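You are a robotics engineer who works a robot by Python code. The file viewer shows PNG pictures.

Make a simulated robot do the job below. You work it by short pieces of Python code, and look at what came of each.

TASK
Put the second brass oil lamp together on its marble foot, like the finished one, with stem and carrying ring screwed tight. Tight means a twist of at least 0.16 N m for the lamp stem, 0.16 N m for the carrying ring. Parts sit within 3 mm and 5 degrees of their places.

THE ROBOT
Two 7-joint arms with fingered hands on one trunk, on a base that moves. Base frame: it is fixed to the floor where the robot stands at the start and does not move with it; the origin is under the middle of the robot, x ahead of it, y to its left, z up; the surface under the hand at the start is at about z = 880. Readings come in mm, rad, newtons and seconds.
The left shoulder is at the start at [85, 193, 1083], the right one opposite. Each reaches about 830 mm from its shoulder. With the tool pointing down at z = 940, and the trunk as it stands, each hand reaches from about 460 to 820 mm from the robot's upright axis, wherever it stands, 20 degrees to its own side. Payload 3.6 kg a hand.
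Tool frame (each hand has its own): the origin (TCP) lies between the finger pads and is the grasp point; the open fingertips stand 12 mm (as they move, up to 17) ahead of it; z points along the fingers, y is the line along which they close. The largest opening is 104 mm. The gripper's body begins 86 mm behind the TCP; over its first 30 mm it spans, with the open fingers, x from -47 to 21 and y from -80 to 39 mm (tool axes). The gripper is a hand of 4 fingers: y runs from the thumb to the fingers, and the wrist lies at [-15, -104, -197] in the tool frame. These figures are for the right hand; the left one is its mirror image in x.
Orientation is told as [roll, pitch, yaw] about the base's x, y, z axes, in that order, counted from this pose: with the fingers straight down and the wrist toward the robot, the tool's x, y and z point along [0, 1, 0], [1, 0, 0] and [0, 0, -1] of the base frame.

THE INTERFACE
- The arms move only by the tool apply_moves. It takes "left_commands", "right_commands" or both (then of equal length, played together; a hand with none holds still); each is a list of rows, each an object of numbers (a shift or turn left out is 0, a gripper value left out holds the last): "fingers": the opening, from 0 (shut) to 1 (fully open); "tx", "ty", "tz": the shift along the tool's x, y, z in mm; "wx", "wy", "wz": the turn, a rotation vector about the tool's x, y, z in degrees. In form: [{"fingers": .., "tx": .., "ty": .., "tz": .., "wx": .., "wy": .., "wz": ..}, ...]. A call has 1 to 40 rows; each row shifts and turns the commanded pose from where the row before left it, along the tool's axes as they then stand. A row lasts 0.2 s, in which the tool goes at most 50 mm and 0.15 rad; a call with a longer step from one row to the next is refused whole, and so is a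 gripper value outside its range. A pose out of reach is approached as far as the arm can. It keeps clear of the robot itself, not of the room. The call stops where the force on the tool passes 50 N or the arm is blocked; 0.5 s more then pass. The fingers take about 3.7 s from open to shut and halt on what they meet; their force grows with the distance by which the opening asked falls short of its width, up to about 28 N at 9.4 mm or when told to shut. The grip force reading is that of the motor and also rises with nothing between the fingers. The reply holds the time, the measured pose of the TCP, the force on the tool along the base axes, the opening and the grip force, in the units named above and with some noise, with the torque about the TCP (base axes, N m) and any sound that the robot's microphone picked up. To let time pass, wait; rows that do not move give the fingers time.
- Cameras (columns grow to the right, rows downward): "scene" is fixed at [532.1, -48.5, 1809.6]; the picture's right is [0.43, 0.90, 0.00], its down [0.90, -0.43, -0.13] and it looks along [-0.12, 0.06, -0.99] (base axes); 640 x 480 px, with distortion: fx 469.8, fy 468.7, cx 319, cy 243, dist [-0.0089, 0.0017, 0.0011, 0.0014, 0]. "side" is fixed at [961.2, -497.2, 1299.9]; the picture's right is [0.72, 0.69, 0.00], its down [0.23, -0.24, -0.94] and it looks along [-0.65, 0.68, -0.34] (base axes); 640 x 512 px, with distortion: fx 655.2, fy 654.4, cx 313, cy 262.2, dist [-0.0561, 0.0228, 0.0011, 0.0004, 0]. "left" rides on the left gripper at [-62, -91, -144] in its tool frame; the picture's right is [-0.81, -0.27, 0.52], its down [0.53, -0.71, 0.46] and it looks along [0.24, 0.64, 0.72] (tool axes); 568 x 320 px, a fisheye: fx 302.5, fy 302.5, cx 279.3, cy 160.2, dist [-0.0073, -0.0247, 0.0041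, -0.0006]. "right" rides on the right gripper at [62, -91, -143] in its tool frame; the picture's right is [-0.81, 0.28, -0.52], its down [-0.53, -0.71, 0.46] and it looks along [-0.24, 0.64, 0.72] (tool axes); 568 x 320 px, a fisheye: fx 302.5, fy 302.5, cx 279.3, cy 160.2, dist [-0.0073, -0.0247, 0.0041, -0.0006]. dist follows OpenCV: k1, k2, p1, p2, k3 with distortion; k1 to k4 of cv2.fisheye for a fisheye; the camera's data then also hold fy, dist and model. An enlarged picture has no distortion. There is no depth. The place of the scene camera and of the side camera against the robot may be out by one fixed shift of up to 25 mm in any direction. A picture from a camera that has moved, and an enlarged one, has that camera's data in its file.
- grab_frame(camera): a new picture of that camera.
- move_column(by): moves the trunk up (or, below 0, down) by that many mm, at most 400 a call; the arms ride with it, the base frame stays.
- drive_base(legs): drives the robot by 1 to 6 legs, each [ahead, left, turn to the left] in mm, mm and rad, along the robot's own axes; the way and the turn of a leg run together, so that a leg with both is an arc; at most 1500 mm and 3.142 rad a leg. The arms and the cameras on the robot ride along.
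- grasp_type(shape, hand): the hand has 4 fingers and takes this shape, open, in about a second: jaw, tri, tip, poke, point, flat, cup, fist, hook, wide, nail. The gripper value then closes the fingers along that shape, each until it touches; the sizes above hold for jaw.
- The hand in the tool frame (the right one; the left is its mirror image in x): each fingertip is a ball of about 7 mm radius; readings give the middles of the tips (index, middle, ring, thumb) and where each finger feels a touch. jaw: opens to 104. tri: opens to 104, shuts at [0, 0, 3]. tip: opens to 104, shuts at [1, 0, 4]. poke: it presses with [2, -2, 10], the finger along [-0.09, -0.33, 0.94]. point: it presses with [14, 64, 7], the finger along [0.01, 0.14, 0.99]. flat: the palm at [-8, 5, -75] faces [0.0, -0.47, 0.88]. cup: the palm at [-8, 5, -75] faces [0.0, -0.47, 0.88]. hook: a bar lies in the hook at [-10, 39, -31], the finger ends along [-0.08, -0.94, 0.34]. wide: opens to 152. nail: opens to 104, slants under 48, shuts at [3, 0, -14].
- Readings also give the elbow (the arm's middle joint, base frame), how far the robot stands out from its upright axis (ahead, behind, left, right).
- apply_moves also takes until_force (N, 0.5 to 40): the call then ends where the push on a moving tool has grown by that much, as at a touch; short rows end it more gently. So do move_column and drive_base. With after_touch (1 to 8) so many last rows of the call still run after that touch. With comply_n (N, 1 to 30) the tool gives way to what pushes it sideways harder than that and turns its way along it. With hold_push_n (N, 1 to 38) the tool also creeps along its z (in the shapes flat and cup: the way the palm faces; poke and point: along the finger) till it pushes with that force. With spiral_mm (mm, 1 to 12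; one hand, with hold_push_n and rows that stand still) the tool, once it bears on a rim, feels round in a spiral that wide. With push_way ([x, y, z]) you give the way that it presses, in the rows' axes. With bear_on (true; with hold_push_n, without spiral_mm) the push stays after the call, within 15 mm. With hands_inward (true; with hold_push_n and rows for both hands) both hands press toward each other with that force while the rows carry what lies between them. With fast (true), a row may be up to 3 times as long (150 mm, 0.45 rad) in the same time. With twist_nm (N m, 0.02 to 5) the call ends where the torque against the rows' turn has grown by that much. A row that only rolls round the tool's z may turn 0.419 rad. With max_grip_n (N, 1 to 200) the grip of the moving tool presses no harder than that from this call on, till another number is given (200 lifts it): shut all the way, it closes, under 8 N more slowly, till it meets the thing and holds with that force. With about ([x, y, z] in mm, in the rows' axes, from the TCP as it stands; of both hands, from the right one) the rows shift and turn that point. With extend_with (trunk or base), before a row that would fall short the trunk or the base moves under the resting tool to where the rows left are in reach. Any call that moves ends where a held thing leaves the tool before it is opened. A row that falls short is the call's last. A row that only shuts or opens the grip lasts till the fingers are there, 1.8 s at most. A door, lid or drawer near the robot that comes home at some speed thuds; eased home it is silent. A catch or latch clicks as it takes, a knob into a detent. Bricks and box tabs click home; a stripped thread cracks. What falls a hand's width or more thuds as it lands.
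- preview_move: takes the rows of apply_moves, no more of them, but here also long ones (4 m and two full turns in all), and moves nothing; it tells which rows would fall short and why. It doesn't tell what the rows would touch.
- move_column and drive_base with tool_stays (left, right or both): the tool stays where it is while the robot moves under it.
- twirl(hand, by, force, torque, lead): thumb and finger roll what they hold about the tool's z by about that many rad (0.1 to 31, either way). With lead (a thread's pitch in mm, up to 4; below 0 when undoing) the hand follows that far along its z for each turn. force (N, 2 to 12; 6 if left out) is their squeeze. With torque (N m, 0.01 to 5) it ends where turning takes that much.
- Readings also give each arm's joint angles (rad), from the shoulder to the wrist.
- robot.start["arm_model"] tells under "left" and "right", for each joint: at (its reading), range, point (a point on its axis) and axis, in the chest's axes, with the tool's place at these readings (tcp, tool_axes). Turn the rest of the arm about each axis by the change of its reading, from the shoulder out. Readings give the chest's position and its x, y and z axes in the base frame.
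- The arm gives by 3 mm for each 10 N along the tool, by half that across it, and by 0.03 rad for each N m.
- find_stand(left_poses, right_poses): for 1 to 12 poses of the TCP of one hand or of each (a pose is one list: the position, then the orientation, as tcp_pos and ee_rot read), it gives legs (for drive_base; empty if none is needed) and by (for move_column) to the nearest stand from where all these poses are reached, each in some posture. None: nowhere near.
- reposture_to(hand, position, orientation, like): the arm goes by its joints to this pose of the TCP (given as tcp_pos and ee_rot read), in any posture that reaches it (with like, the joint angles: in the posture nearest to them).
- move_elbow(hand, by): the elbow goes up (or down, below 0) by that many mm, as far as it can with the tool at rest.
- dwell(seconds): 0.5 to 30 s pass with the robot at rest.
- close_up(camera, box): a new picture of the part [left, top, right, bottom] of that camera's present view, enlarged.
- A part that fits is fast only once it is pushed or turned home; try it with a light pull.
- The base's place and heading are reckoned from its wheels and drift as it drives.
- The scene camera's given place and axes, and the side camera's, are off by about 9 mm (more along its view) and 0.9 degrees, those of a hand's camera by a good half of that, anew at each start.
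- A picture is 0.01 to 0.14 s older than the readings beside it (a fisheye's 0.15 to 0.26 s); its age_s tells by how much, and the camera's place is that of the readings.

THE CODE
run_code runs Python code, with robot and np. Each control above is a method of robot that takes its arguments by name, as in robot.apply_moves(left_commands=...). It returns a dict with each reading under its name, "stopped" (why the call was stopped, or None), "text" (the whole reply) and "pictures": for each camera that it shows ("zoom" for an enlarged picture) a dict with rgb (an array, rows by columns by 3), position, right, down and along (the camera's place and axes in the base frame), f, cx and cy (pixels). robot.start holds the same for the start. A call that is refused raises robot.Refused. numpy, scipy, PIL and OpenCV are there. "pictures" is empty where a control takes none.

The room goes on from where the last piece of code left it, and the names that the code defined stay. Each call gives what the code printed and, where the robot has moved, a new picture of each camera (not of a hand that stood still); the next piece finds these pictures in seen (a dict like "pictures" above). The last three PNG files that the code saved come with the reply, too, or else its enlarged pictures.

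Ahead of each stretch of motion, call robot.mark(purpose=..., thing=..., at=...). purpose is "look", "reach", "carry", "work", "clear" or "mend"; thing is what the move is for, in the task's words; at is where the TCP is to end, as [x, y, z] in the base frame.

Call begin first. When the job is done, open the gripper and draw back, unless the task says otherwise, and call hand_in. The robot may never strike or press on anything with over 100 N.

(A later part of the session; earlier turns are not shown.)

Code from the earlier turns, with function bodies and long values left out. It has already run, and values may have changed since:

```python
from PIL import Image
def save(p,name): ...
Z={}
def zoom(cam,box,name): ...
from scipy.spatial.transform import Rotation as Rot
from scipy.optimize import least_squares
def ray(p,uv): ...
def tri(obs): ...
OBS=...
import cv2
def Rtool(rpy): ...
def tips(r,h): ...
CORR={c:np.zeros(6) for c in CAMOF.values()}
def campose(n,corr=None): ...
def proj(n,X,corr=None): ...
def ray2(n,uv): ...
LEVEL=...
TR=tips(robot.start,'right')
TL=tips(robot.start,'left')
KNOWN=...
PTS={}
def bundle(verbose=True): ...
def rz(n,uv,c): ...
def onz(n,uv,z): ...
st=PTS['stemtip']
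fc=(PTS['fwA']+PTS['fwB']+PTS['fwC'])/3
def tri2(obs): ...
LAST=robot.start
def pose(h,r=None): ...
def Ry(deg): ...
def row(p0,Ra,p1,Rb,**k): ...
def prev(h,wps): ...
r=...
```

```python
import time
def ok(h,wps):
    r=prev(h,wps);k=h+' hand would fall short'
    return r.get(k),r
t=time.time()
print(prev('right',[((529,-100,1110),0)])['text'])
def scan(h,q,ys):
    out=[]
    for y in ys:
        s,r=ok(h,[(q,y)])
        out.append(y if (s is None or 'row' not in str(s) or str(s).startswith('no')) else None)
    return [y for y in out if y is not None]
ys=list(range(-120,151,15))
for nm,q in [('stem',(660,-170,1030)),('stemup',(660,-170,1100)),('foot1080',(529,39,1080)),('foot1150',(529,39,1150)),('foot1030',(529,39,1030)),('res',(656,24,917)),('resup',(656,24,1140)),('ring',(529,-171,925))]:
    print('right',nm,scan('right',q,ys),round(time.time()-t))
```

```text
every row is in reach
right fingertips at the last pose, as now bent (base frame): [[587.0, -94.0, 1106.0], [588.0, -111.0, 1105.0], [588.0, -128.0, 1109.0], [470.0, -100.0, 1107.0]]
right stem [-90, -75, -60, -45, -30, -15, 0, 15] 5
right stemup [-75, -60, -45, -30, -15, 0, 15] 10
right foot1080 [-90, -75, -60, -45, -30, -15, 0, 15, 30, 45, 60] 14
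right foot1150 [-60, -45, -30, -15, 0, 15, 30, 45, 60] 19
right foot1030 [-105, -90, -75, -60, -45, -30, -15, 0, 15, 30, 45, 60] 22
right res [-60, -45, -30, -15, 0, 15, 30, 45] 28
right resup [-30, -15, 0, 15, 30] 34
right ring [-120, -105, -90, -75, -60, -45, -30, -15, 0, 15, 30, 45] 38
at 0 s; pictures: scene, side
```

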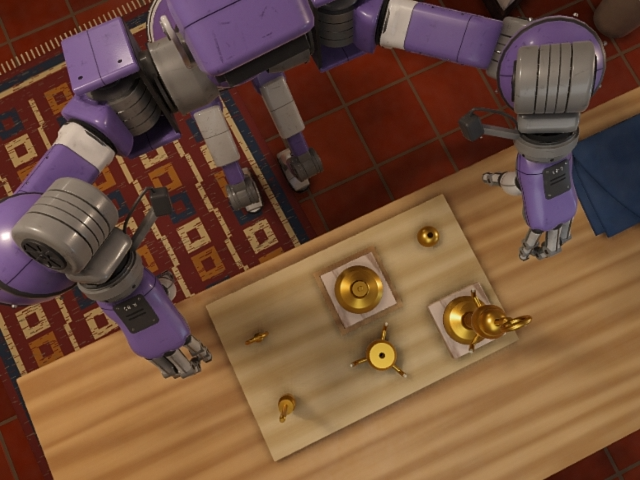

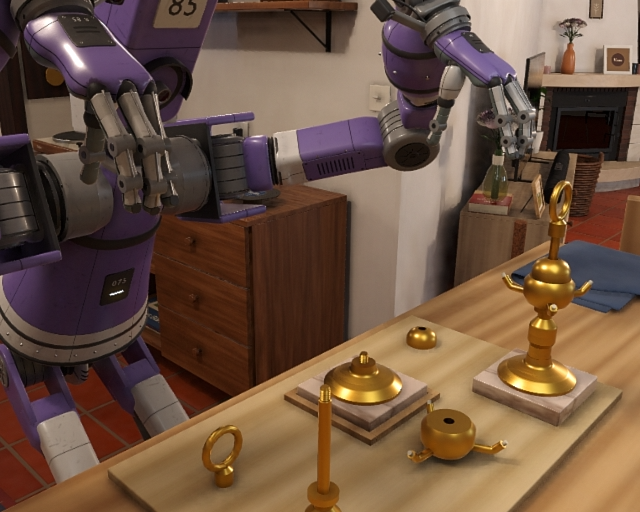

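```python
ys=list(range(-135,106,15))
for nm,q in [('res',(656,24,917)),('foot1140',(529,39,1140)),('foot1030',(529,39,1030)),('lid',(493,211,903)),('wait',(500,220,1050))]:
    print('left',nm,scan('left',q,ys))
def overlay(n,prof,c,name=None,scale=1,img=None,axis=(0,0,1)):
    im=np.ascontiguousarray(Z[n]['rgb']).astype(np.uint8).copy() if img is None else img
    if scale!=1 and img is None: im=cv2.resize(im,None,fx=scale,fy=scale,interpolation=cv2.INTER_CUBIC)
    a=np.array(axis,float);a/=np.linalg.norm(a);e1=np.cross([0,1,0],a);e1/=np.linalg.norm(e1);e2=np.cross(a,e1)
    th=np.linspace(0,2*np.pi,73)
    for r,z in prof:
        X=np.array(c,float)+a*z+r*(np.outer(np.cos(th),e1)+np.outer(np.sin(th),e2))
        uv=(proj(n,X)+.5)*scale-.5
        cv2.polylines(im,[np.round(uv*16).astype(np.int32)],False,(0,255,255),1,cv2.LINE_AA,4)
    if name: Image.fromarray(im).save(name)
    return im
RESP=[(5.75,36),(23,36),(28,29),(28.5,14),(26,7),(17,0)]
overlay('s_res',RESP,[*PTS['res'][:2],891.6],'o1.png');
overlay('s_fin2',RESP+[(21,36),(21,44),(18,52),(12,57),(5.75,59)],[fc[0],fc[1],1005.8],'o2.png');
zoom('side',[400,315,445,360],'s_lid')
overlay('s_lid',[(21,0),(21,8),(18,16),(12,21),(5.75,22.6)],[*PTS['lid'][:2],891.6],'s_lid.png');
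```

```text
left res [-90, -75, -60, -45, -30, -15, 0, 15, 30, 45, 60, 75]
left foot1140 [-135, -120, -105, -90, -75, -60, -45, -30, -15, 0, 15, 30, 45, 60, 75]
left foot1030 [-135, -120, -105, -90, -75, -60, -45, -30, -15, 0, 15, 30, 45, 60, 75, 90, 105]
left lid [-135, -120, -105, -90, -75, -60, -45, -30, -15, 0, 15, 30, 45, 60, 75, 90, 105]
left wait [-135, -120, -105, -90, -75, -60, -45, -30, -15, 0, 15, 30, 45, 60, 75, 90, 105]
at 0 s; pictures: scene, side, o1.png, o2.png, s_lid.png
```

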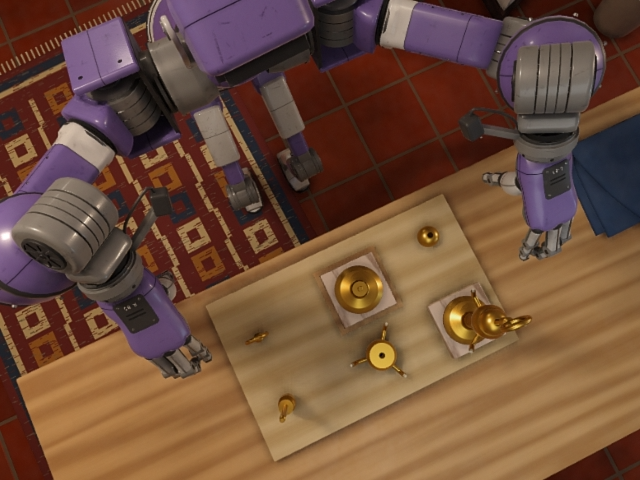

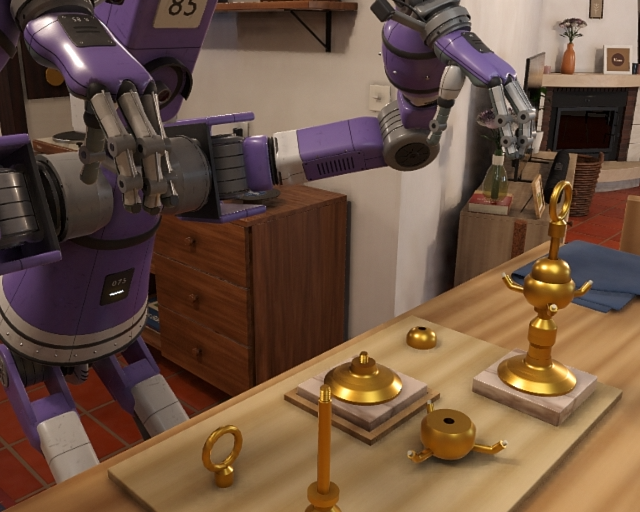

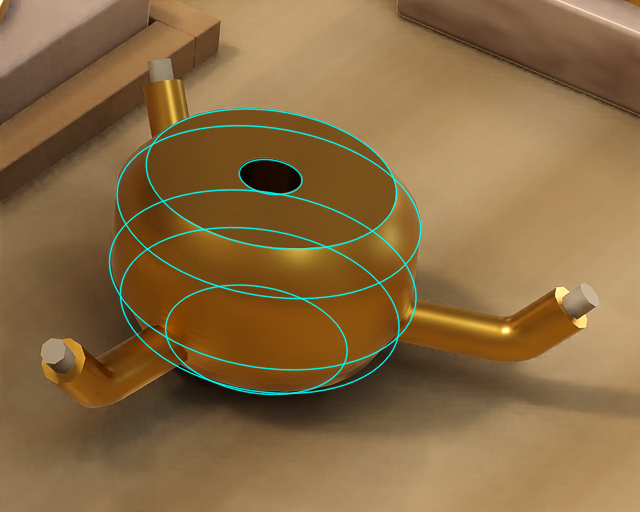

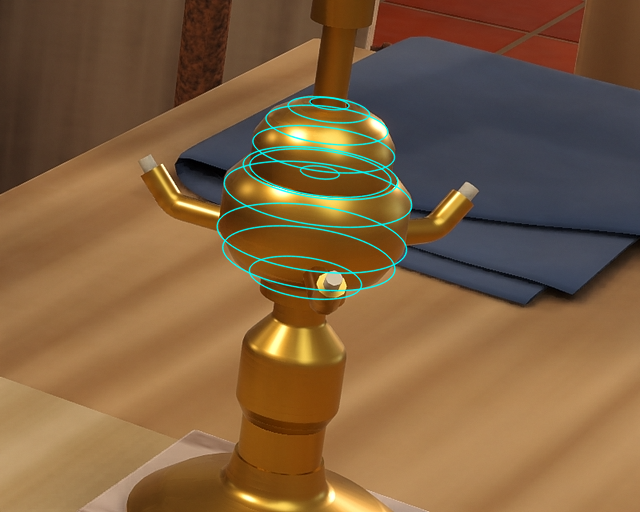

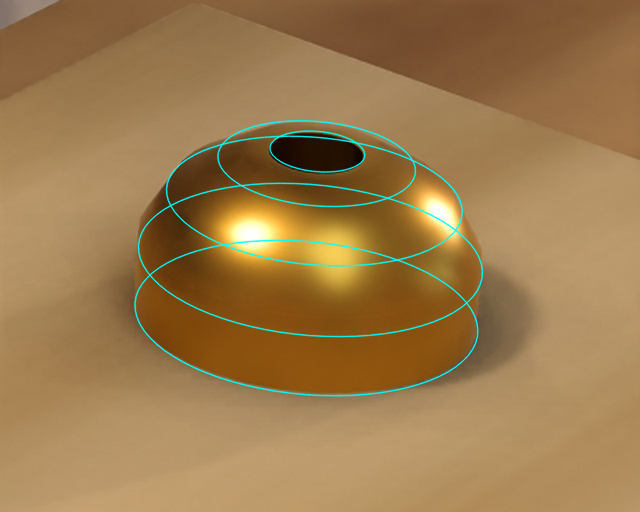

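```python
from scipy.interpolate import PchipInterpolator
def brief(r,h):
    ks=['tcp_pos','ee_rot','ft_force','moment','gripper_width','gripper_force','fingertips','joint angles']
    print('t',r.get('time_s'),'stopped:',r.get('stopped'))
    for k in ks: print('  ',k,r.get(h+'_'+k))
    for k in r:
        if k not in robot.start and k!='pictures': print('  *',k,r[k])
def act(fn,h,**k):
    global LAST
    r=fn(**k);LAST={**LAST,**r};brief(r,h);return r
def plan(h,wps,v=38,w=0.12,f=None,f0=None,fspan=(0,0.8),nmin=3,start=None):
    """smooth rows through waypoints (pos, yaw or matrix)"""
    p,R=start or pose(h);P=[p];W=[np.zeros(3)]
    for q,y in wps:
        Rb=R if y is None else (Ry(y) if np.isscalar(y) else y)
        P.append(np.array(q,float));W.append(Rot.from_matrix(Rb@R.T).as_rotvec())
    P=np.array(P);W=np.array(W)
    d=np.maximum(np.linalg.norm(np.diff(P,axis=0),axis=1)/v,np.linalg.norm(np.diff(W,axis=0),axis=1)/w)+1e-6
    s=np.r_[0,np.cumsum(d)];sp=PchipInterpolator(s,np.c_[P,W])
    ss=np.linspace(0,s[-1],600);Y=sp(ss)
    dd=np.maximum(np.linalg.norm(np.diff(Y[:,:3],axis=0),axis=1)/v,np.linalg.norm(np.diff(Y[:,3:],axis=0),axis=1)/w)+1e-12
    L=np.r_[0,np.cumsum(dd)]
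    n=nmin
    while True:
        i=np.arange(n);sv=np.minimum(1,np.minimum((i+0.8)/2.8,(n-i-0.4)/3.6))
        if sv.sum()>=L[-1]: break
        n+=1
    u=np.cumsum(sv)/sv.sum();Y=sp(np.interp(u*L[-1],L,ss))
    rows=[];poses=[];pa,Ra=p,R
    if f is not None and f0 is None: f0=min(1,LAST[h+'_gripper_width']/104)
    for j,y in enumerate(Y):
        Rb=Rot.from_rotvec(y[3:]).as_matrix()@R;rw=row(pa,Ra,y[:3],Rb)
        if f is not None:
            a=np.clip(((j+1)/n-fspan[0])/(fspan[1]-fspan[0]),0,1)
            if a>0: rw['fingers']=float(f)
        rows.append(rw);pa,Ra=y[:3],Rb;poses.append((pa,Ra))
    return rows,poses
FIN=np.array([668,200.2])
OBST={'finlamp':[((*FIN,z),r) for z,r in [(930,45),(970,17),(1000,17),(1025,30),(1050,22),(1080,8),(1100,10),(1131,24)]]+[(tuple(PTS[k]),7) for k in('fwA','fwB','fwC')]}
def clear(h,poses,extra=()):
    m=1 if h=='right' else -1
    lo=np.array([min(-47*m,24*m),-68,-129]);hi=np.array([max(-47*m,24*m),74,11])
    out={}
    for k,S in OBST.items():
        best=(1e9,)
        for j,(p,R) in enumerate(poses):
            for c,r in S:
                q=R.T@(np.array(c)-p)
                ds={'hand':np.linalg.norm(q-np.clip(q,lo,hi))-r,'wrist':np.linalg.norm(q-[-15*m,-104,-197])-60-r,'cam':np.linalg.norm(q-[62*m,-91,-143])-25-r}
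                for e,er in extra: ds['load']=min(ds.get('load',1e9),np.linalg.norm(q-e)-er-r)
                for a,b in ds.items():
                    if b<best[0]: best=(round(float(b),1),a,j)
        out[k]=best
    return out
def check(h,rows,poses,extra=()):
    r=robot.preview_move(**{h+'_commands':rows});print(len(rows),'rows;',r['text'].split('\n')[0],clear(h,poses,extra))
    return r['text'].startswith('every row')
def run(h,rows,**k): return act(robot.apply_moves,h,**{h+'_commands':rows},**k)
RES=PTS['res'].copy()
rows,poses=plan('left',[((535,110,1130),-6),((635,30,1020),-16),((RES[0],RES[1],955),-16)],f=0.73)
if check('left',rows,poses) and clear('left',poses)['finlamp'][0]>25:
    robot.mark(purpose='reach',thing='oil reservoir of the second lamp',at=[float(RES[0]),float(RES[1]),918.])
    act(robot.grasp_type,'left',shape='tri',hand='left')
    rows,poses=plan('left',[((535,110,1130),-6),((635,30,1020),-16),((RES[0],RES[1],955),-16)],f=0.73)
    r=run('left',rows);print(r['text'])
```

```text
13 rows; every row is in reach {'finlamp': (39.7, 'hand', 3)}
t 0.9 stopped: None
   tcp_pos [523.1, 248.3, 1170.2]
   ee_rot [0.001, 0.0, 0.001]
   ft_force [-0.1, 0.2, 0.1]
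   moment [0.04, 0.01, 0.01]
   gripper_width 102.2
   gripper_force 0.0
   fingertips [[-7.8, 58.4, 3.2], [9.4, 59.1, 4.2], [25.2, -7.3, -52.4], [0.5, -58.5, 2.5]]
   joint angles [2.318, 0.812, -0.778, 1.682, 1.262, -2.011, 0.668]
t 4.0 stopped: None
   tcp_pos [655.6, 23.5, 953.7]
   ee_rot [0.0, 0.003, -0.282]
   ft_force [0.3, 0.2, 0.6]
   moment [0.0, -0.02, 0.01]
   gripper_width 77.2
   gripper_force 0.1
   fingertips [[-8.4, 45.0, 3.6], [9.2, 45.2, 2.7], [24.6, -6.6, -56.9], [-0.5, -46.3, 3.5]]
   joint angles [2.138, 0.394, -1.319, 1.403, 1.093, -1.319, 0.721]
  * left joints allow a turn about the tool's z of [1.222, -1.571]
time_s: 4.0
left_tcp_pos: [655.6, 23.5, 953.7]
left_ee_rot: [0.0, 0.003, -0.282]
left_ft_force: [0.3, 0.2, 0.6]
left_moment: [0.0, -0.02, 0.01]
left_gripper_width: 77.2
left_gripper_force: 0.1
left_shape: tri
left_fingertips: [[-8.4, 45.0, 3.6], [9.2, 45.2, 2.7], [24.6, -6.6, -56.9], [-0.5, -46.3, 3.5]]
left_joint angles: [2.138, 0.394, -1.319, 1.403, 1.093, -1.319, 0.721]
left_elbow: [382.7, 285.7, 1084.6]
right_tcp_pos: [463.9, -212.1, 1183.4]
right_ee_rot: [0.001, 0.001, -0.001]
right_ft_force: [0.1, 0.5, 0.1]
right_moment: [0.0, 0.02, 0.01]
right_gripper_width: 103.6
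right_gripper_force: 0.1
right_shape: jaw
right_fingertips: [[5.4, 58.3, 3.0], [-10.6, 59.1, 4.5], [-28.1, 59.6, -0.5], [0.1, -59.0, 2.1]]
right_joint angles: [2.499, 0.869, -0.932, 1.859, -1.653, 2.009, -2.234]
right_elbow: [287.1, -415.0, 1173.1]
left joints allow a turn about the tool's z of: [1.222, -1.571]
trunk travel left (down, up): [-313.0, 223.0]
robot x, y, heading: [-0.8, -0.4, 0.001]
stands out: [729.0, 282.0, 359.0, 493.0]
chest position: [67.6, 1.5, 1094.9]
chest axes: [[0.8332, 0.0, -0.5529], [0.0, 1.0, 0.0], [0.5529, 0.0, 0.8332]]
at 4 s; pictures: scene, left, side
```

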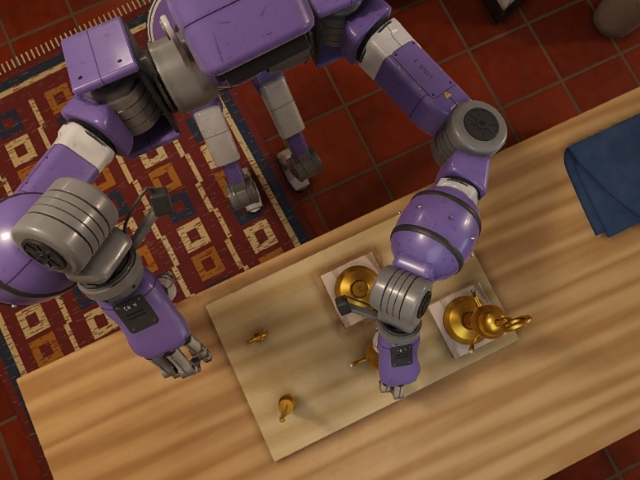

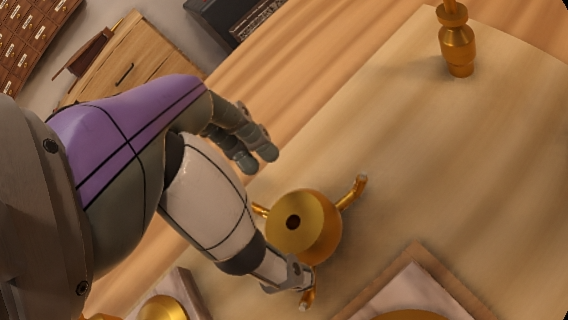

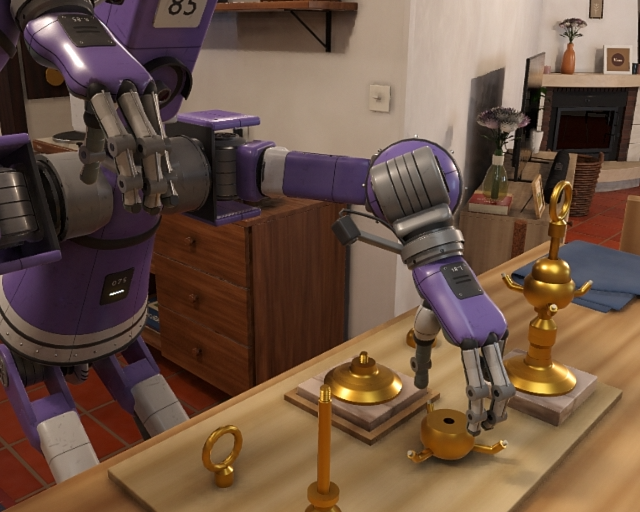

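```python
def mark_pts(n,pts,name=None,balls=()):
    im=np.ascontiguousarray(Z[n]['rgb']).astype(np.uint8).copy();o,R=campose(n)
    for X in pts:
        u=proj(n,X)
        if abs(u).max()<2000: cv2.drawMarker(im,tuple(int(round(a)) for a in u),(0,255,255),cv2.MARKER_CROSS,7,1)
    for X in balls:
        u=proj(n,X);rr=7*Z[n]['f']/((X-o)@R[:,2])
        cv2.circle(im,tuple(int(round(a*16)) for a in u),int(rr*16),(0,255,0),1,cv2.LINE_AA,4)
    Image.fromarray(im).save(name or n+'.png');return im
TL1=tips(LAST,'left')
zoom('left',[225,130,385,320],'l1');zoom('side',[400,365,515,470],'s1');zoom('left',[390,0,500,100],'l1b')
for n in('l1','s1','l1b'):
    mark_pts(n,PTS.values(),balls=TL1)
    print(n,{k:proj(n,PTS[k]).round(1).tolist() for k in('res','wickA','wickB','wickC','mat_fr','fr_fr')},proj(n,TL1).round(1).tolist())
```

```text
l1 {'res': [236.7, 252.4], 'wickA': [264.8, 511.3], 'wickB': [428.7, 123.1], 'wickC': [113.9, 200.9], 'mat_fr': [666.5, -418.0], 'fr_fr': [596.4, 318.6]} [[173.3, 70.3], [120.4, 102.9], [-78.2, 212.6], [259.9, 414.0]]
s1 {'res': [276.8, 270.2], 'wickA': [181.9, 173.4], 'wickB': [88.5, 424.1], 'wickC': [552.8, 374.3], 'mat_fr': [-203.6, 1492.9], 'fr_fr': [-101.5, 360.5]} [[401.0, 300.9], [467.7, 272.7], [373.6, -113.3], [141.4, 83.0]]
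l1b {'res': [-290.7, 879.1], 'wickA': [-260.7, 1155.6], 'wickB': [-85.7, 741.2], 'wickC': [-421.8, 824.2], 'mat_fr': [168.1, 163.5], 'fr_fr': [93.3, 949.8]} [[-358.3, 684.8], [-414.8, 719.6], [-626.8, 836.8], [-266.0, 1051.7]]
at 4 s; pictures: l1.png, s1.png, l1b.png
```

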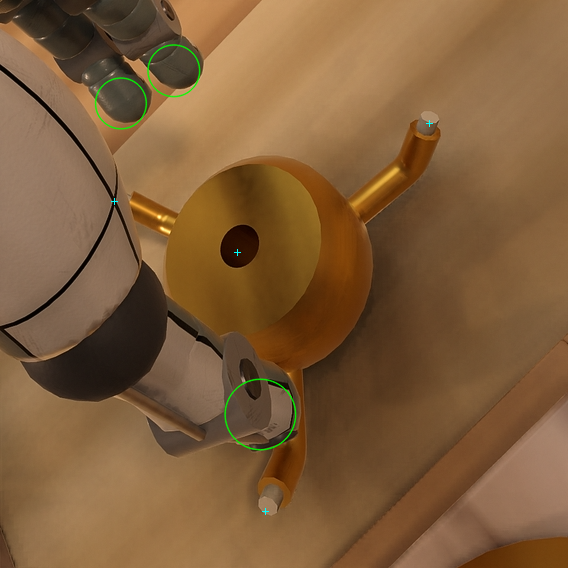

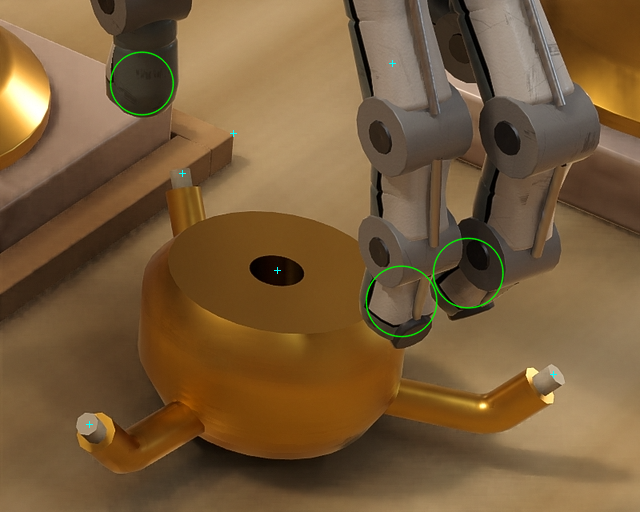

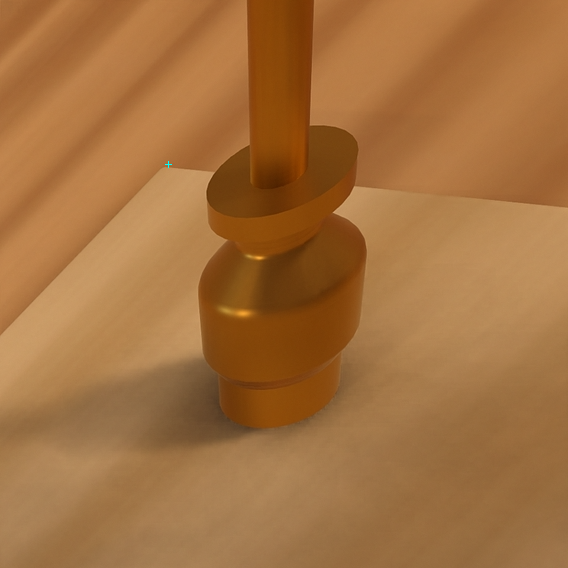

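```python
OBS['res']+=[('l1',(239.5,246)),('s1',(277,270.5))];OBS['wickA']+=[('l1',(267,506))];OBS['wickB']+=[('l1',(429.5,117.5))]
OBS['mat_fr']+=[('l1b',(166,167.5))]
OBS['collar']=[('s_stem',(459,415.5)),('t_stem',(342,357.5)),('r_stem',(308.5,198)),('l1b',(282.5,171))]
KNOWN+=[('l1',(174,64),TL1[0]),('l1',(122,98),TL1[1]),('s1',(141,84),TL1[3]),('s1',(398,304),TL1[0])]
bundle()
```

```text
side [ -0.6 -15.2   6.2] [-0.46  0.07 -0.32]
scene [-1.4 -7.5 -2.3] [ 0.4   0.22 -0.3 ]
right [0.2 1.1 2. ] [-0.43  0.1   0.52]
left [ 0.7  4.8 -6.8] [0.28 0.07 0.32]
stud [528.5  39.5 953.5] [0.6 0.6 0.8] [0.2, 0.7, 0.4, 0.6]
res [656.   24.2 927.6] [0.6 0.5 0.7] [0.3, 0.3, 0.9, 1.0, 1.2, 0.9]
lid [492.4 211.4 913.5] [0.7 0.7 1.1] [0.1, 0.1, 0.0]
stemtip [ 659.7 -169.9 1053.2] [0.7 0.5 0.6] [0.5, 0.4, 0.8, 1.1]
fr_nr [463.1 -26.6 899.2] [0.7 0.8 0.8] [0.3, 1.7, 2.1, 0.2]
fr_fr [593.9 -25.9 899.3] [0.7 0.7 0.8] [0.5, 1.8, 0.8, 1.0]
fr_fl [593.2 106.  899.1] [0.7 0.8 0.8] [0.5, 0.5, 0.8]
fr_nl [462.7 104.9 899.2] [0.7 0.8 0.8] [0.7, 0.4, 0.9]
wickA [608.7  58.8 915.5] [0.6 0.6 0.8] [1.1, 0.7, 0.9, 0.5, 0.6]
wickB [649.9 -34.3 915.8] [0.6 0.5 0.8] [1.2, 0.6, 0.8, 0.9, 0.6]
wickC [709.4  48.3 915.6] [0.7 0.7 0.8] [0.5, 0.6, 1.6, 0.3]
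mat_fr [ 748.6 -237.3  891. ] [1.2 1.1 1.1] [0.7, 1.4, 1.0]
mat_fl [746.7 280.1 891.1] [0.9 1.  1.1] [0.6, 0.4, 0.8]
m_nr [613.  145.6 910.6] [0.8 0.9 0.9] [0.1, 1.1, 1.4]
m_fr [722.4 147.1 910.4] [0.8 0.8 0.9] [0.8, 1.0, 0.5, 1.4]
m_nl [613.9 255.5 910.5] [0.9 1.1 0.9] [1.5, 1.1, 0.4]
m_fl [721.6 255.9 910.6] [0.9 1.  0.9] [0.8, 0.4]
fwA [ 610.   200.2 1029.5] [0.6 0.6 0.7] [0.3, 1.3, 0.7]
fwB [ 697.   150.6 1029.6] [0.6 0.6 0.7] [0.9, 0.4, 0.6]
fwC [ 696.7  251.6 1029.5] [0.7 0.8 0.7] [0.5, 0.2]
collar [ 659.9 -169.8  955. ] [0.7 0.5 0.6] [0.8, 1.2, 0.5, 0.8]
[('s_rh', [-0.8, 0.4]), ('s_rh', [0.4, -0.7]), ('s_rh', [0.2, -1.2]), ('s_rh', [0.7, 1.2]), ('t_rh', [-0.5, -0.3]), ('r_rh', [-0.1, 0.5]), ('r_rh', [-0.9, 0.6]), ('r_rh', [0.2, -0.6]), ('s_lh', [0.1, -1.1]), ('s_lh', [0.1, -0.0]), ('t_lh', [-0.7, -0.2]), ('t_lh', [0.7, 1.8]), ('l_lh', [0.5, -0.2]), ('l_lh', [0.7, 0.9]), ('l_lh', [-0.1, -2.8]), ('l1', [0.2, 0.6]), ('l1', [0.0, 0.2]), ('s1', [0.0, -0.5]), ('s1', [0.4, -0.9])]
at 4 s; pictures: none, as the robot has not moved
```

```python
RES=PTS['res'].copy()
rows,poses=plan('left',[((RES[0],RES[1],919),-16)],v=12)
r=run('left',rows,until_force=5)
if r['stopped'] is None:
    r=run('left',[{'fingers':0.0},{}],max_grip_n=18);print(r['text'])
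    zoom('left',[225,130,385,320],'l2');zoom('side',[400,365,515,470],'s2')
```

```text
t 6.0 stopped: None
   tcp_pos [657.1, 23.6, 919.3]
   ee_rot [0.0, -0.005, -0.281]
   ft_force [0.1, -0.3, -0.1]
   moment [0.02, -0.02, 0.0]
   gripper_width 77.2
   gripper_force 0.1
   fingertips [[-8.4, 45.0, 3.6], [9.2, 45.2, 2.7], [24.6, -6.6, -56.9], [-0.5, -46.3, 3.5]]
   joint angles [2.075, 0.408, -1.335, 1.429, 1.035, -1.269, 0.747]
  * left joints allow a turn about the tool's z of [1.396, -1.571]
t 8.2 stopped: None
   tcp_pos [657.1, 23.5, 919.1]
   ee_rot [0.0, -0.005, -0.281]
   ft_force [0.4, -0.6, -0.7]
   moment [-0.02, 0.01, 0.0]
   gripper_width 44.4
   gripper_force 17.7
   fingertips [[-7.6, 28.8, 4.0], [9.4, 28.6, 4.4], [24.6, -6.9, -62.5], [-0.2, -32.9, 2.7]]
   joint angles [2.075, 0.408, -1.335, 1.429, 1.033, -1.269, 0.747]
  * left_mean force [0.22, -0.09, 0.11]
  * left_touch [[-6.2, 24.8, 4.0], [9.1, 23.9, 3.8], None, [-0.6, -29.0, 2.8]]
  * right_mean force [0.04, 0.12, -0.07]
  * left joints allow a turn about the tool's z of [1.396, -1.571]
time_s: 8.2
left_tcp_pos: [657.1, 23.5, 919.1]
left_ee_rot: [0.0, -0.005, -0.281]
left_ft_force: [0.4, -0.6, -0.7]
left_mean force: [0.22, -0.09, 0.11]
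left_moment: [-0.02, 0.01, 0.0]
left_gripper_width: 44.4
left_gripper_force: 17.7
left_shape: tri
left_fingertips: [[-7.6, 28.8, 4.0], [9.4, 28.6, 4.4], [24.6, -6.9, -62.5], [-0.2, -32.9, 2.7]]
left_touch: [[-6.2, 24.8, 4.0], [9.1, 23.9, 3.8], -, [-0.6, -29.0, 2.8]]
left_joint angles: [2.075, 0.408, -1.335, 1.429, 1.033, -1.269, 0.747]
left_elbow: [382.0, 290.4, 1067.6]
right_tcp_pos: [464.0, -212.2, 1183.3]
right_ee_rot: [0.001, 0.001, -0.001]
right_ft_force: [-0.6, -0.1, -0.3]
right_mean force: [0.04, 0.12, -0.07]
right_moment: [0.01, 0.0, -0.04]
right_gripper_width: 103.6
right_gripper_force: 0.0
right_shape: jaw
right_fingertips: [[5.4, 58.3, 3.0], [-10.6, 59.1, 4.5], [-28.1, 59.6, -0.5], [0.1, -59.0, 2.1]]
right_joint angles: [2.499, 0.869, -0.932, 1.859, -1.653, 2.009, -2.234]
right_elbow: [287.1, -415.0, 1173.1]
left joints allow a turn about the tool's z of: [1.396, -1.571]
trunk travel left (down, up): [-313.0, 223.0]
robot x, y, heading: [-0.8, -0.4, 0.001]
stands out: [722.0, 282.0, 362.0, 493.0]
chest position: [67.7, 1.5, 1094.9]
chest axes: [[0.8332, 0.0, -0.5529], [0.0, 1.0, 0.0], [0.5529, 0.0, 0.8332]]
at 8 s; pictures: scene, left, side, l2.png, s2.png
```

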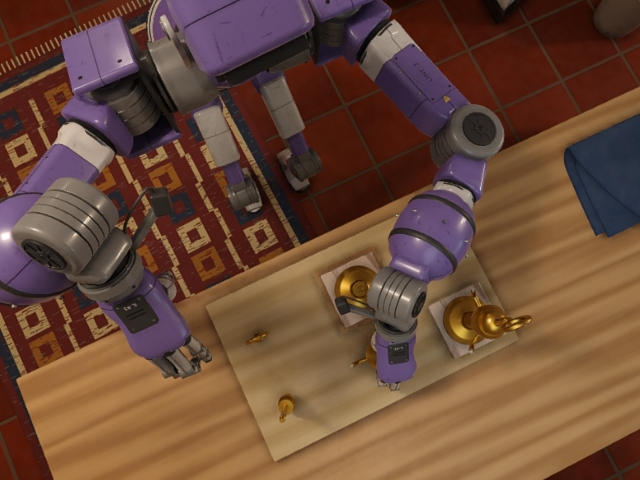

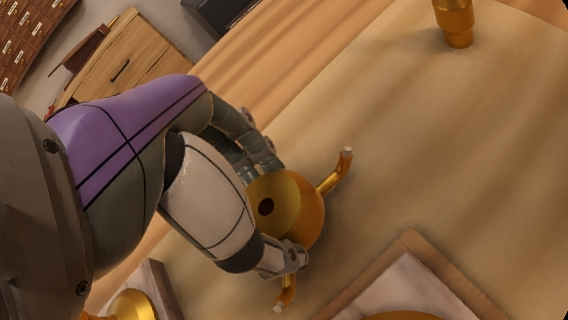

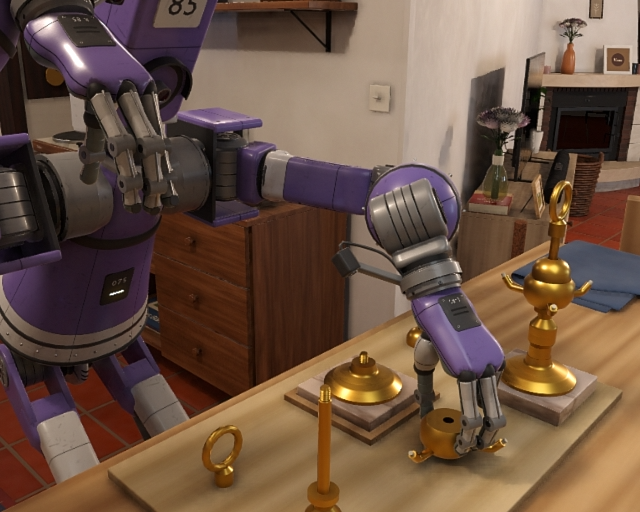

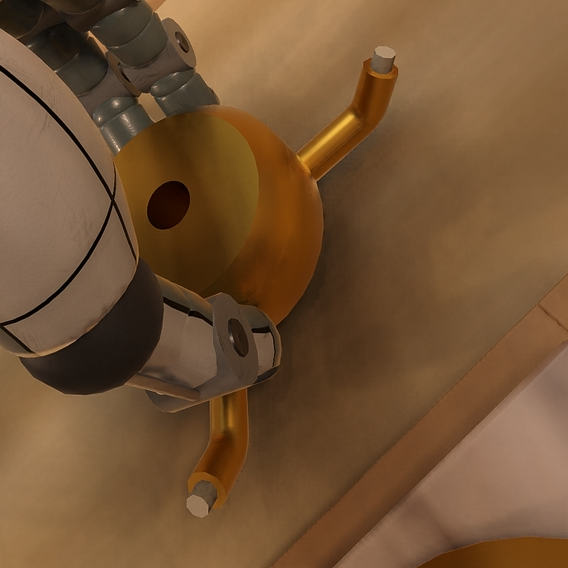

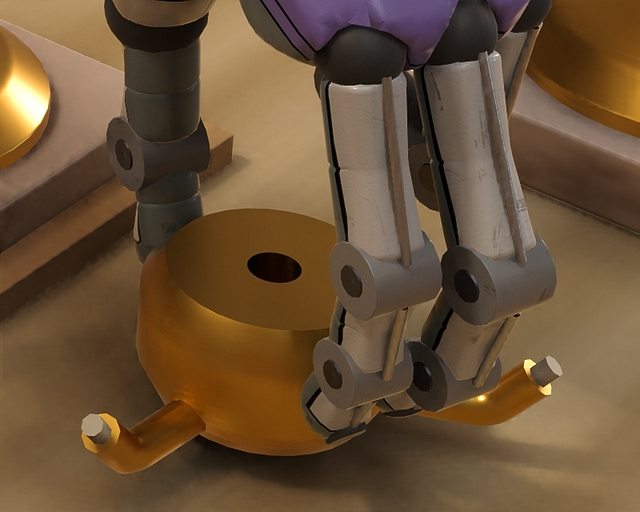

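```python
p,R=pose('left');LOAD=[(R.T@(PTS[k]-p),8) for k in('wickA','wickB','wickC')]+[(np.array([0,0,10]),32)]
rows,poses=plan('left',[((655,24,975),-16),((560,75,1075),-8),((500,215,1120),0)],v=34)
if check('left',rows,poses,LOAD) and clear('left',poses,LOAD)['finlamp'][0]>20:
    robot.mark(purpose='carry',thing='oil reservoir of the second lamp',at=[500.,215.,1120.])
    r=run('left',rows+[{},{}])
    zoom('left',[225,130,385,320],'l3')
```

```text
14 rows; every row is in reach {'finlamp': (48.1, 'hand', 9)}
t 11.8 stopped: None
   tcp_pos [499.2, 217.2, 1120.5]
   ee_rot [-0.002, 0.006, -0.003]
   ft_force [-0.4, -0.7, -2.2]
   moment [-0.05, -0.04, 0.02]
   gripper_width 43.4
   gripper_force 18.2
   fingertips [[-8.9, 28.4, 5.0], [9.4, 28.6, 4.4], [24.7, -4.2, -65.9], [1.3, -33.9, 2.1]]
   joint angles [2.433, 0.958, -1.091, 1.922, 1.435, -1.805, 0.895]
  * left_mean force [0.13, 0.12, -1.6]
  * left_touch [[-7.5, 24.2, 4.2], [8.1, 24.4, 4.0], None, [1.2, -28.3, 2.8]]
  * right_mean force [0.22, -0.34, 0.2]
  * left joints allow a turn about the tool's z of [2.094, -1.047]
at 12 s; pictures: scene, left, side, l3.png
```

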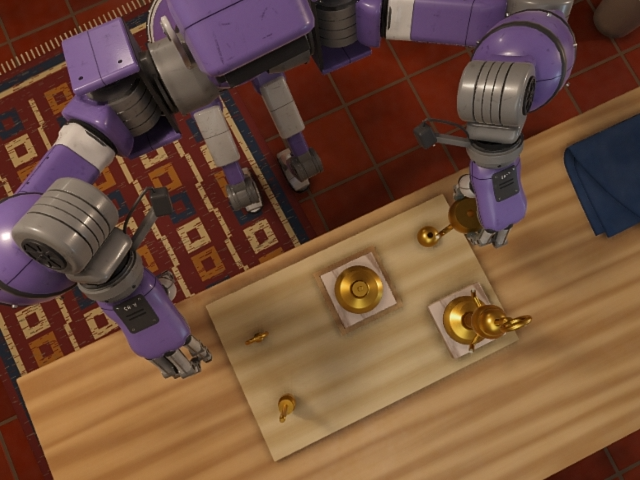

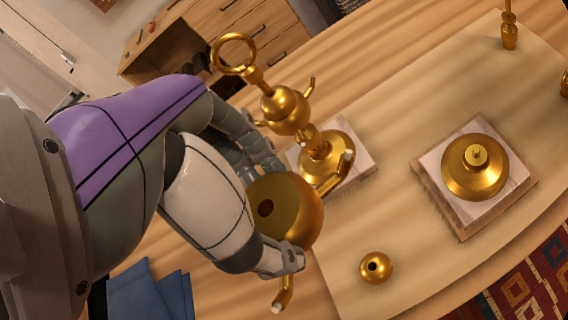

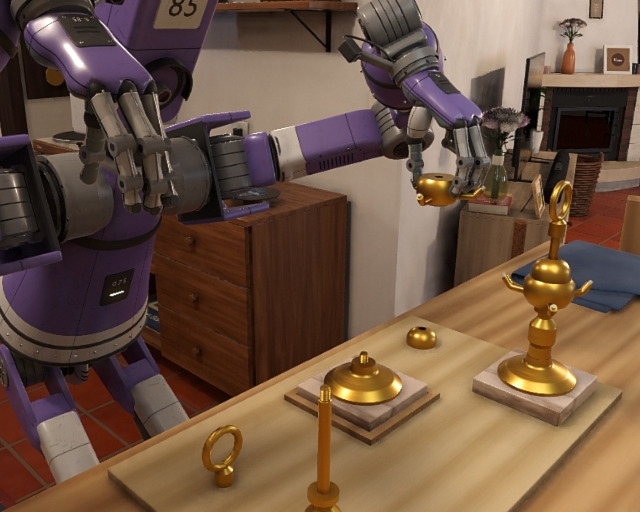

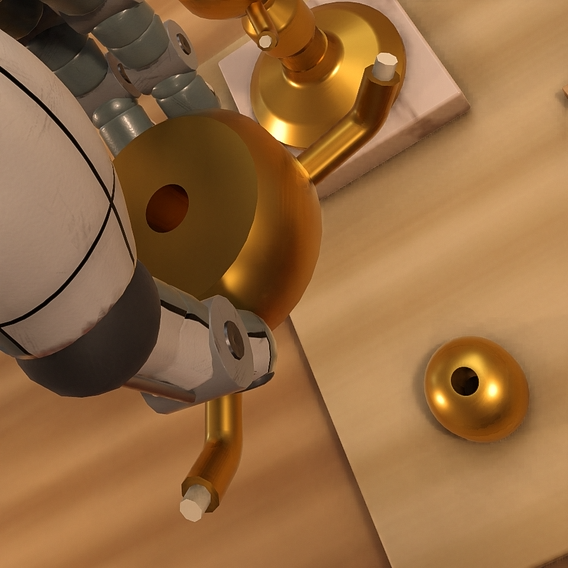

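```python
ST=(PTS['stemtip']+PTS['collar'])/2
robot.mark(purpose='reach',thing='lamp stem',at=[float(ST[0]),float(ST[1]),1026.])
act(robot.grasp_type,'right',shape='tip',hand='right')
rows,poses=plan('right',[((630,-174,1115),5),((ST[0],ST[1]-0.7,1074),5)],f=0.36)
if check('right',rows,poses):
    r=run('right',rows)
    TR1=tips(LAST,'right')
    zoom('right',[225,130,385,290],'r4');zoom('side',[275,330,375,430],'s4');zoom('left',[410,110,540,240],'l4')
    for n in('r4','s4','l4'):
        mark_pts(n,[PTS[k] for k in('stemtip','collar','stud','fr_nr','fr_fr','fr_fl','fr_nl')],balls=TR1)
        print(n,{k:proj(n,PTS[k]).round(1).tolist() for k in('stemtip','collar','stud','fr_nr','fr_fr','fr_fl','fr_nl')},proj(n,TR1).round(1).tolist())
```

```text
t 12.7 stopped: None
   tcp_pos [464.0, -212.1, 1183.3]
   ee_rot [0.001, 0.001, -0.001]
   ft_force [-0.2, -0.1, 0.1]
   moment [0.01, 0.01, 0.02]
   gripper_width 97.8
   gripper_force 0.1
   fingertips [[-0.5, 58.5, 1.7], [-8.8, -3.6, -46.4], [-26.2, -5.9, -52.1], [0.1, -59.0, 2.1]]
   joint angles [2.505, 0.867, -0.932, 1.855, -1.653, 2.012, -2.236]
  * left_touch [[-6.6, 23.6, 4.5], [8.0, 23.6, 4.3], None, [0.9, -28.7, 2.9]]
10 rows; every row is in reach {'finlamp': (287.0, 'hand', 9)}
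t 15.4 stopped: None
   tcp_pos [660.4, -169.9, 1072.0]
   ee_rot [0.0, 0.0, 0.087]
   ft_force [0.5, 0.1, 1.0]
   moment [0.02, 0.01, -0.03]
   gripper_width 36.9
   gripper_force 0.0
   fingertips [[0.3, 26.1, 3.9], [-9.9, -4.1, -46.8], [-25.2, -6.7, -55.1], [0.7, -25.3, 3.4]]
   joint angles [2.344, 0.609, -1.243, 1.323, -1.901, 1.497, -2.557]
  * left_touch [[-7.2, 24.3, 3.7], [8.8, 23.5, 4.1], None, [-0.6, -29.1, 3.0]]
  * right joints allow a turn about the tool's z of [1.571, -0.349]
r4 {'stemtip': [143.4, 305.2], 'collar': [-32.3, 413.8], 'stud': [-1741.1, 464.8], 'fr_nr': [-1605.8, 1161.0], 'fr_fr': [-752.5, 394.0], 'fr_fl': [-1364.4, 68.0], 'fr_nl': [-2837.3, 764.1]} [[217.3, 169.2], [407.6, 222.9], [526.1, 269.4], [140.5, 401.3]]
s4 {'stemtip': [319.1, 287.5], 'collar': [313.1, 826.9], 'stud': [518.9, 116.6], 'fr_nr': [112.0, 327.5], 'fr_fr': [551.7, 561.9], 'fr_fl': [907.0, 319.8], 'fr_nl': [478.2, 134.0]} [[469.4, 257.6], [262.0, -100.1], [177.4, -125.0], [195.2, 143.1]]
l4 {'stemtip': [542.6, -532.8], 'collar': [459.3, -260.0], 'stud': [223.0, 203.6], 'fr_nr': [531.6, 297.5], 'fr_fr': [245.5, 91.8], 'fr_fl': [-1.3, 237.9], 'fr_nl': [184.4, 462.5]} [[469.2, -580.5], [684.5, -860.9], [776.5, -967.7], [653.3, -597.2]]
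at 15 s; pictures: scene, right, side, r4.png, s4.png, l4.png
```

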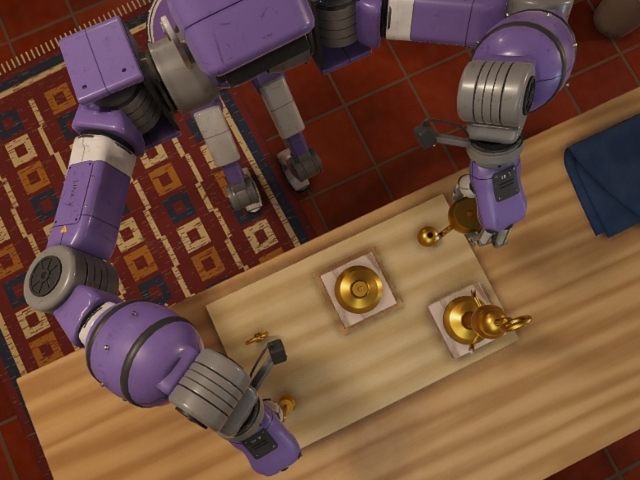

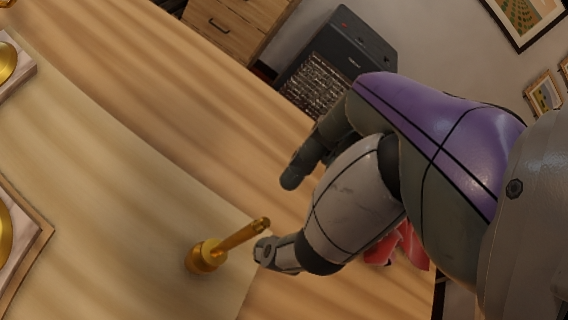

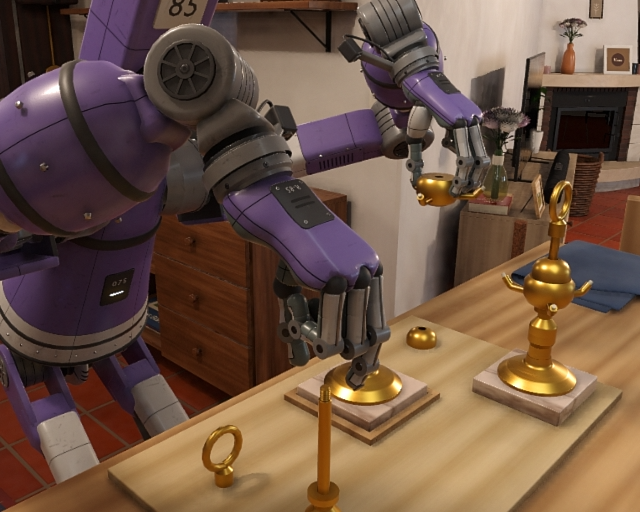

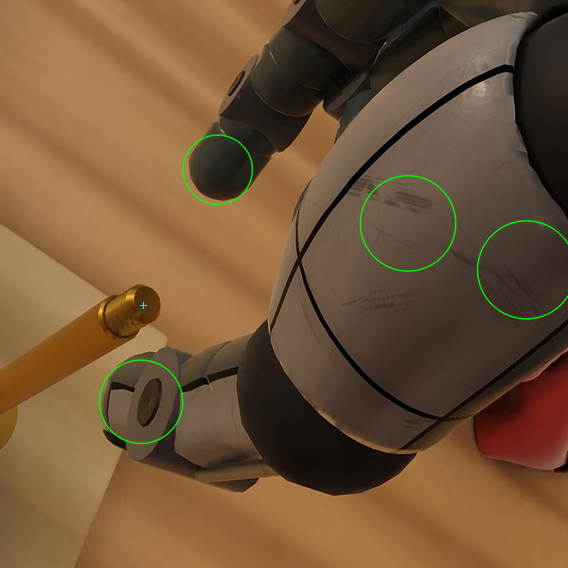

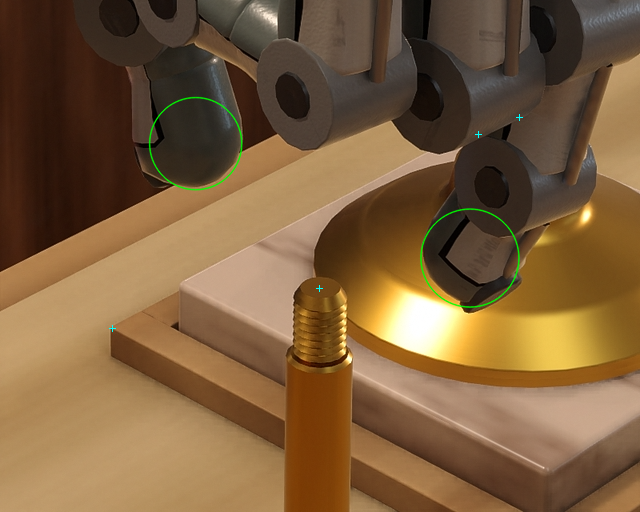

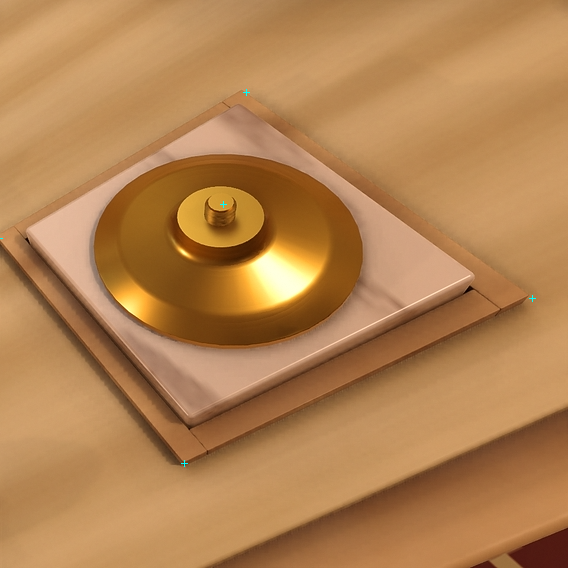

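```python
OBS['stemtip']+=[('r4',(147,302.5)),('s4',(319.5,287))]
OBS['stud']+=[('l4',(221.5,203.5)),('s_stud',(310.5,152))];OBS['fr_nr']+=[('l4',(529,297))];OBS['fr_fr']+=[('l4',(244,90))];OBS['fr_nl']+=[('l4',(183,463.5))]
OBS['lid']+=[('l3',(464.5,381.5)),('s_lid',(317.5,151.5))]
KNOWN+=[('r4',(220,167),TR1[0]),('s4',(196,143),TR1[3]),('s4',(470,259),TR1[0])]
bundle(False)
print({k:PTS[k].round(1) for k in('stemtip','collar','stud','lid')})
p,R=pose('right');e=R.T@(PTS['stemtip']-p);print('tip in tool',e.round(2))
tgt=p+R@np.array([e[0]-0.6,e[1]-0.2,0]);tgt[2]=1027
rows,poses=plan('right',[(tgt,None)],v=16)
r=run('right',rows)
p,R=pose('right');print('tip in tool',(R.T@(PTS['stemtip']-p)).round(2))
r=run('right',[{'fingers':0.0},{}],max_grip_n=12)
zoom('right',[225,110,385,270],'r5');zoom('side',[265,360,385,512],'s5');
```

```text
{'stemtip': array([ 659.8, -170.1, 1053.4]), 'collar': array([ 659.7, -169.8,  955.2]), 'stud': array([528.5,  39.6, 953.7]), 'lid': array([492.6, 211.5, 913.7])}
tip in tool [-0.13 -0.64 18.56]
t 16.9 stopped: None
   tcp_pos [658.1, -172.3, 1027.5]
   ee_rot [-0.002, 0.0, 0.087]
   ft_force [-0.3, -0.7, -0.2]
   moment [-0.01, 0.01, -0.01]
   gripper_width 36.9
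   gripper_force 0.2
   fingertips [[0.3, 26.1, 3.9], [-9.9, -4.1, -46.8], [-25.2, -6.7, -55.1], [0.7, -25.3, 3.4]]
   joint angles [2.26, 0.663, -1.262, 1.426, -1.941, 1.435, -2.501]
  * left_touch [[-7.3, 23.3, 3.7], [8.1, 24.4, 4.3], None, [0.0, -28.7, 3.0]]
  * right joints allow a turn about the tool's z of [1.745, -0.349]
tip in tool [  2.01   1.86 -25.95]
t 19.2 stopped: None
   tcp_pos [658.2, -172.3, 1027.6]
   ee_rot [0.0, -0.002, 0.087]
   ft_force [-0.1, -0.2, 0.3]
   moment [0.01, -0.02, 0.01]
   gripper_width 4.9
   gripper_force 5.5
   fingertips [[0.6, 9.7, 4.5], [-8.4, -4.2, -54.9], [-24.4, -7.0, -62.4], [0.1, -10.0, 3.4]]
   joint angles [2.26, 0.663, -1.262, 1.426, -1.941, 1.435, -2.501]
  * left_mean force [-0.06, 0.1, -1.83]
  * left_touch [[-5.6, 24.3, 4.7], [8.6, 23.7, 4.2], None, [-0.4, -28.5, 2.8]]
  * right_mean force [0.03, -0.11, 0.11]
  * right_touch [[1.8, 6.2, 4.9], None, None, [1.1, -3.4, 2.6]]
  * right joints allow a turn about the tool's z of [1.745, -0.349]
at 19 s; pictures: scene, right, side, r5.png, s5.png
```

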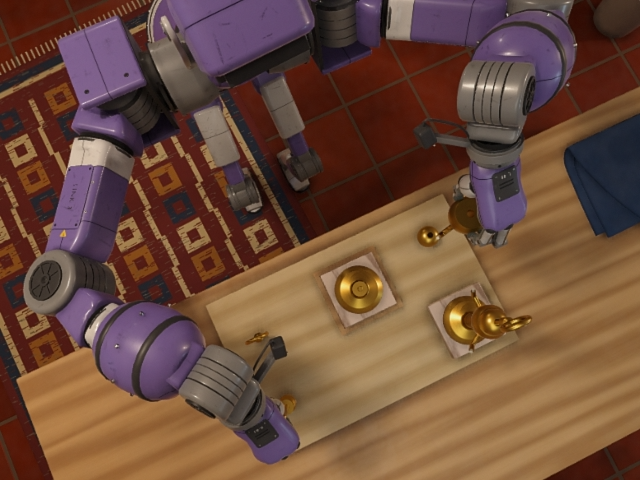

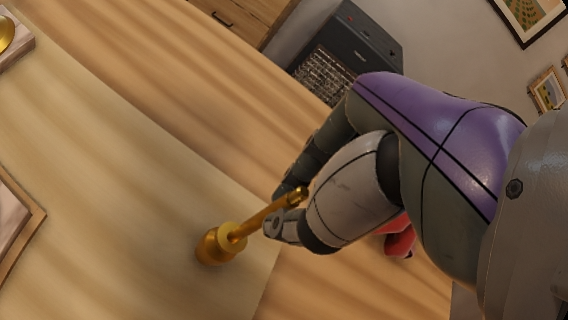

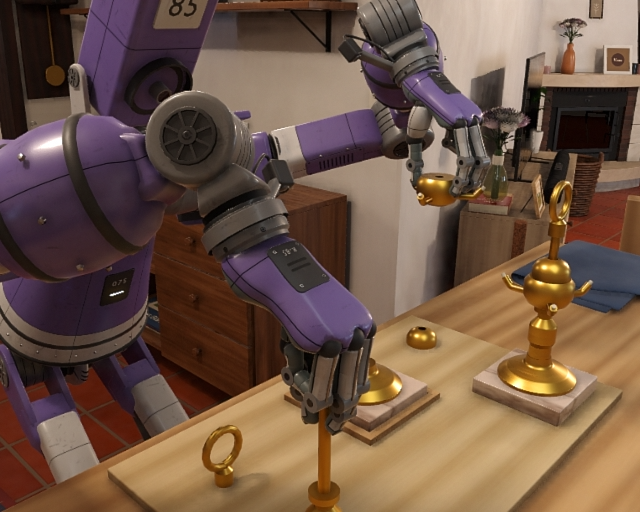

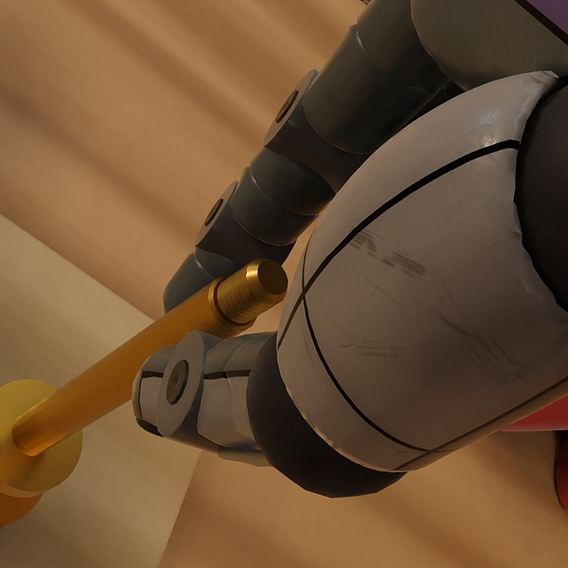

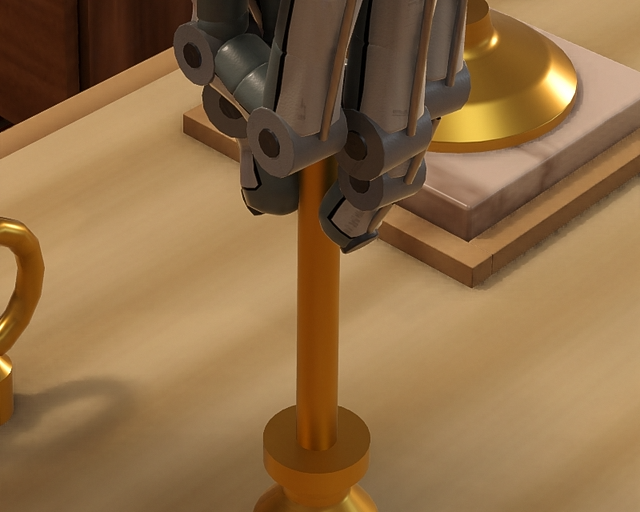

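```python
r=robot.grab_frame(camera='side');print(r['text'])
print(proj('r5',PTS['stemtip']),proj('r5',PTS['collar']),proj('s5',PTS['collar']))
print(onz('r5',(273,276),1053.4),tri2([('r5',(28,436)),('s5',(317,439))]))
```

```text
taken
[275.26970018 284.75164168] [ 28.48166653 443.11896786] [315.0952256  440.55367764]
[ 661.  -169.2 1053.4] (array([ 660.4, -169.1,  955.8]), [0.5, 0.5])
at 19 s; pictures: none, as the robot has not moved
```

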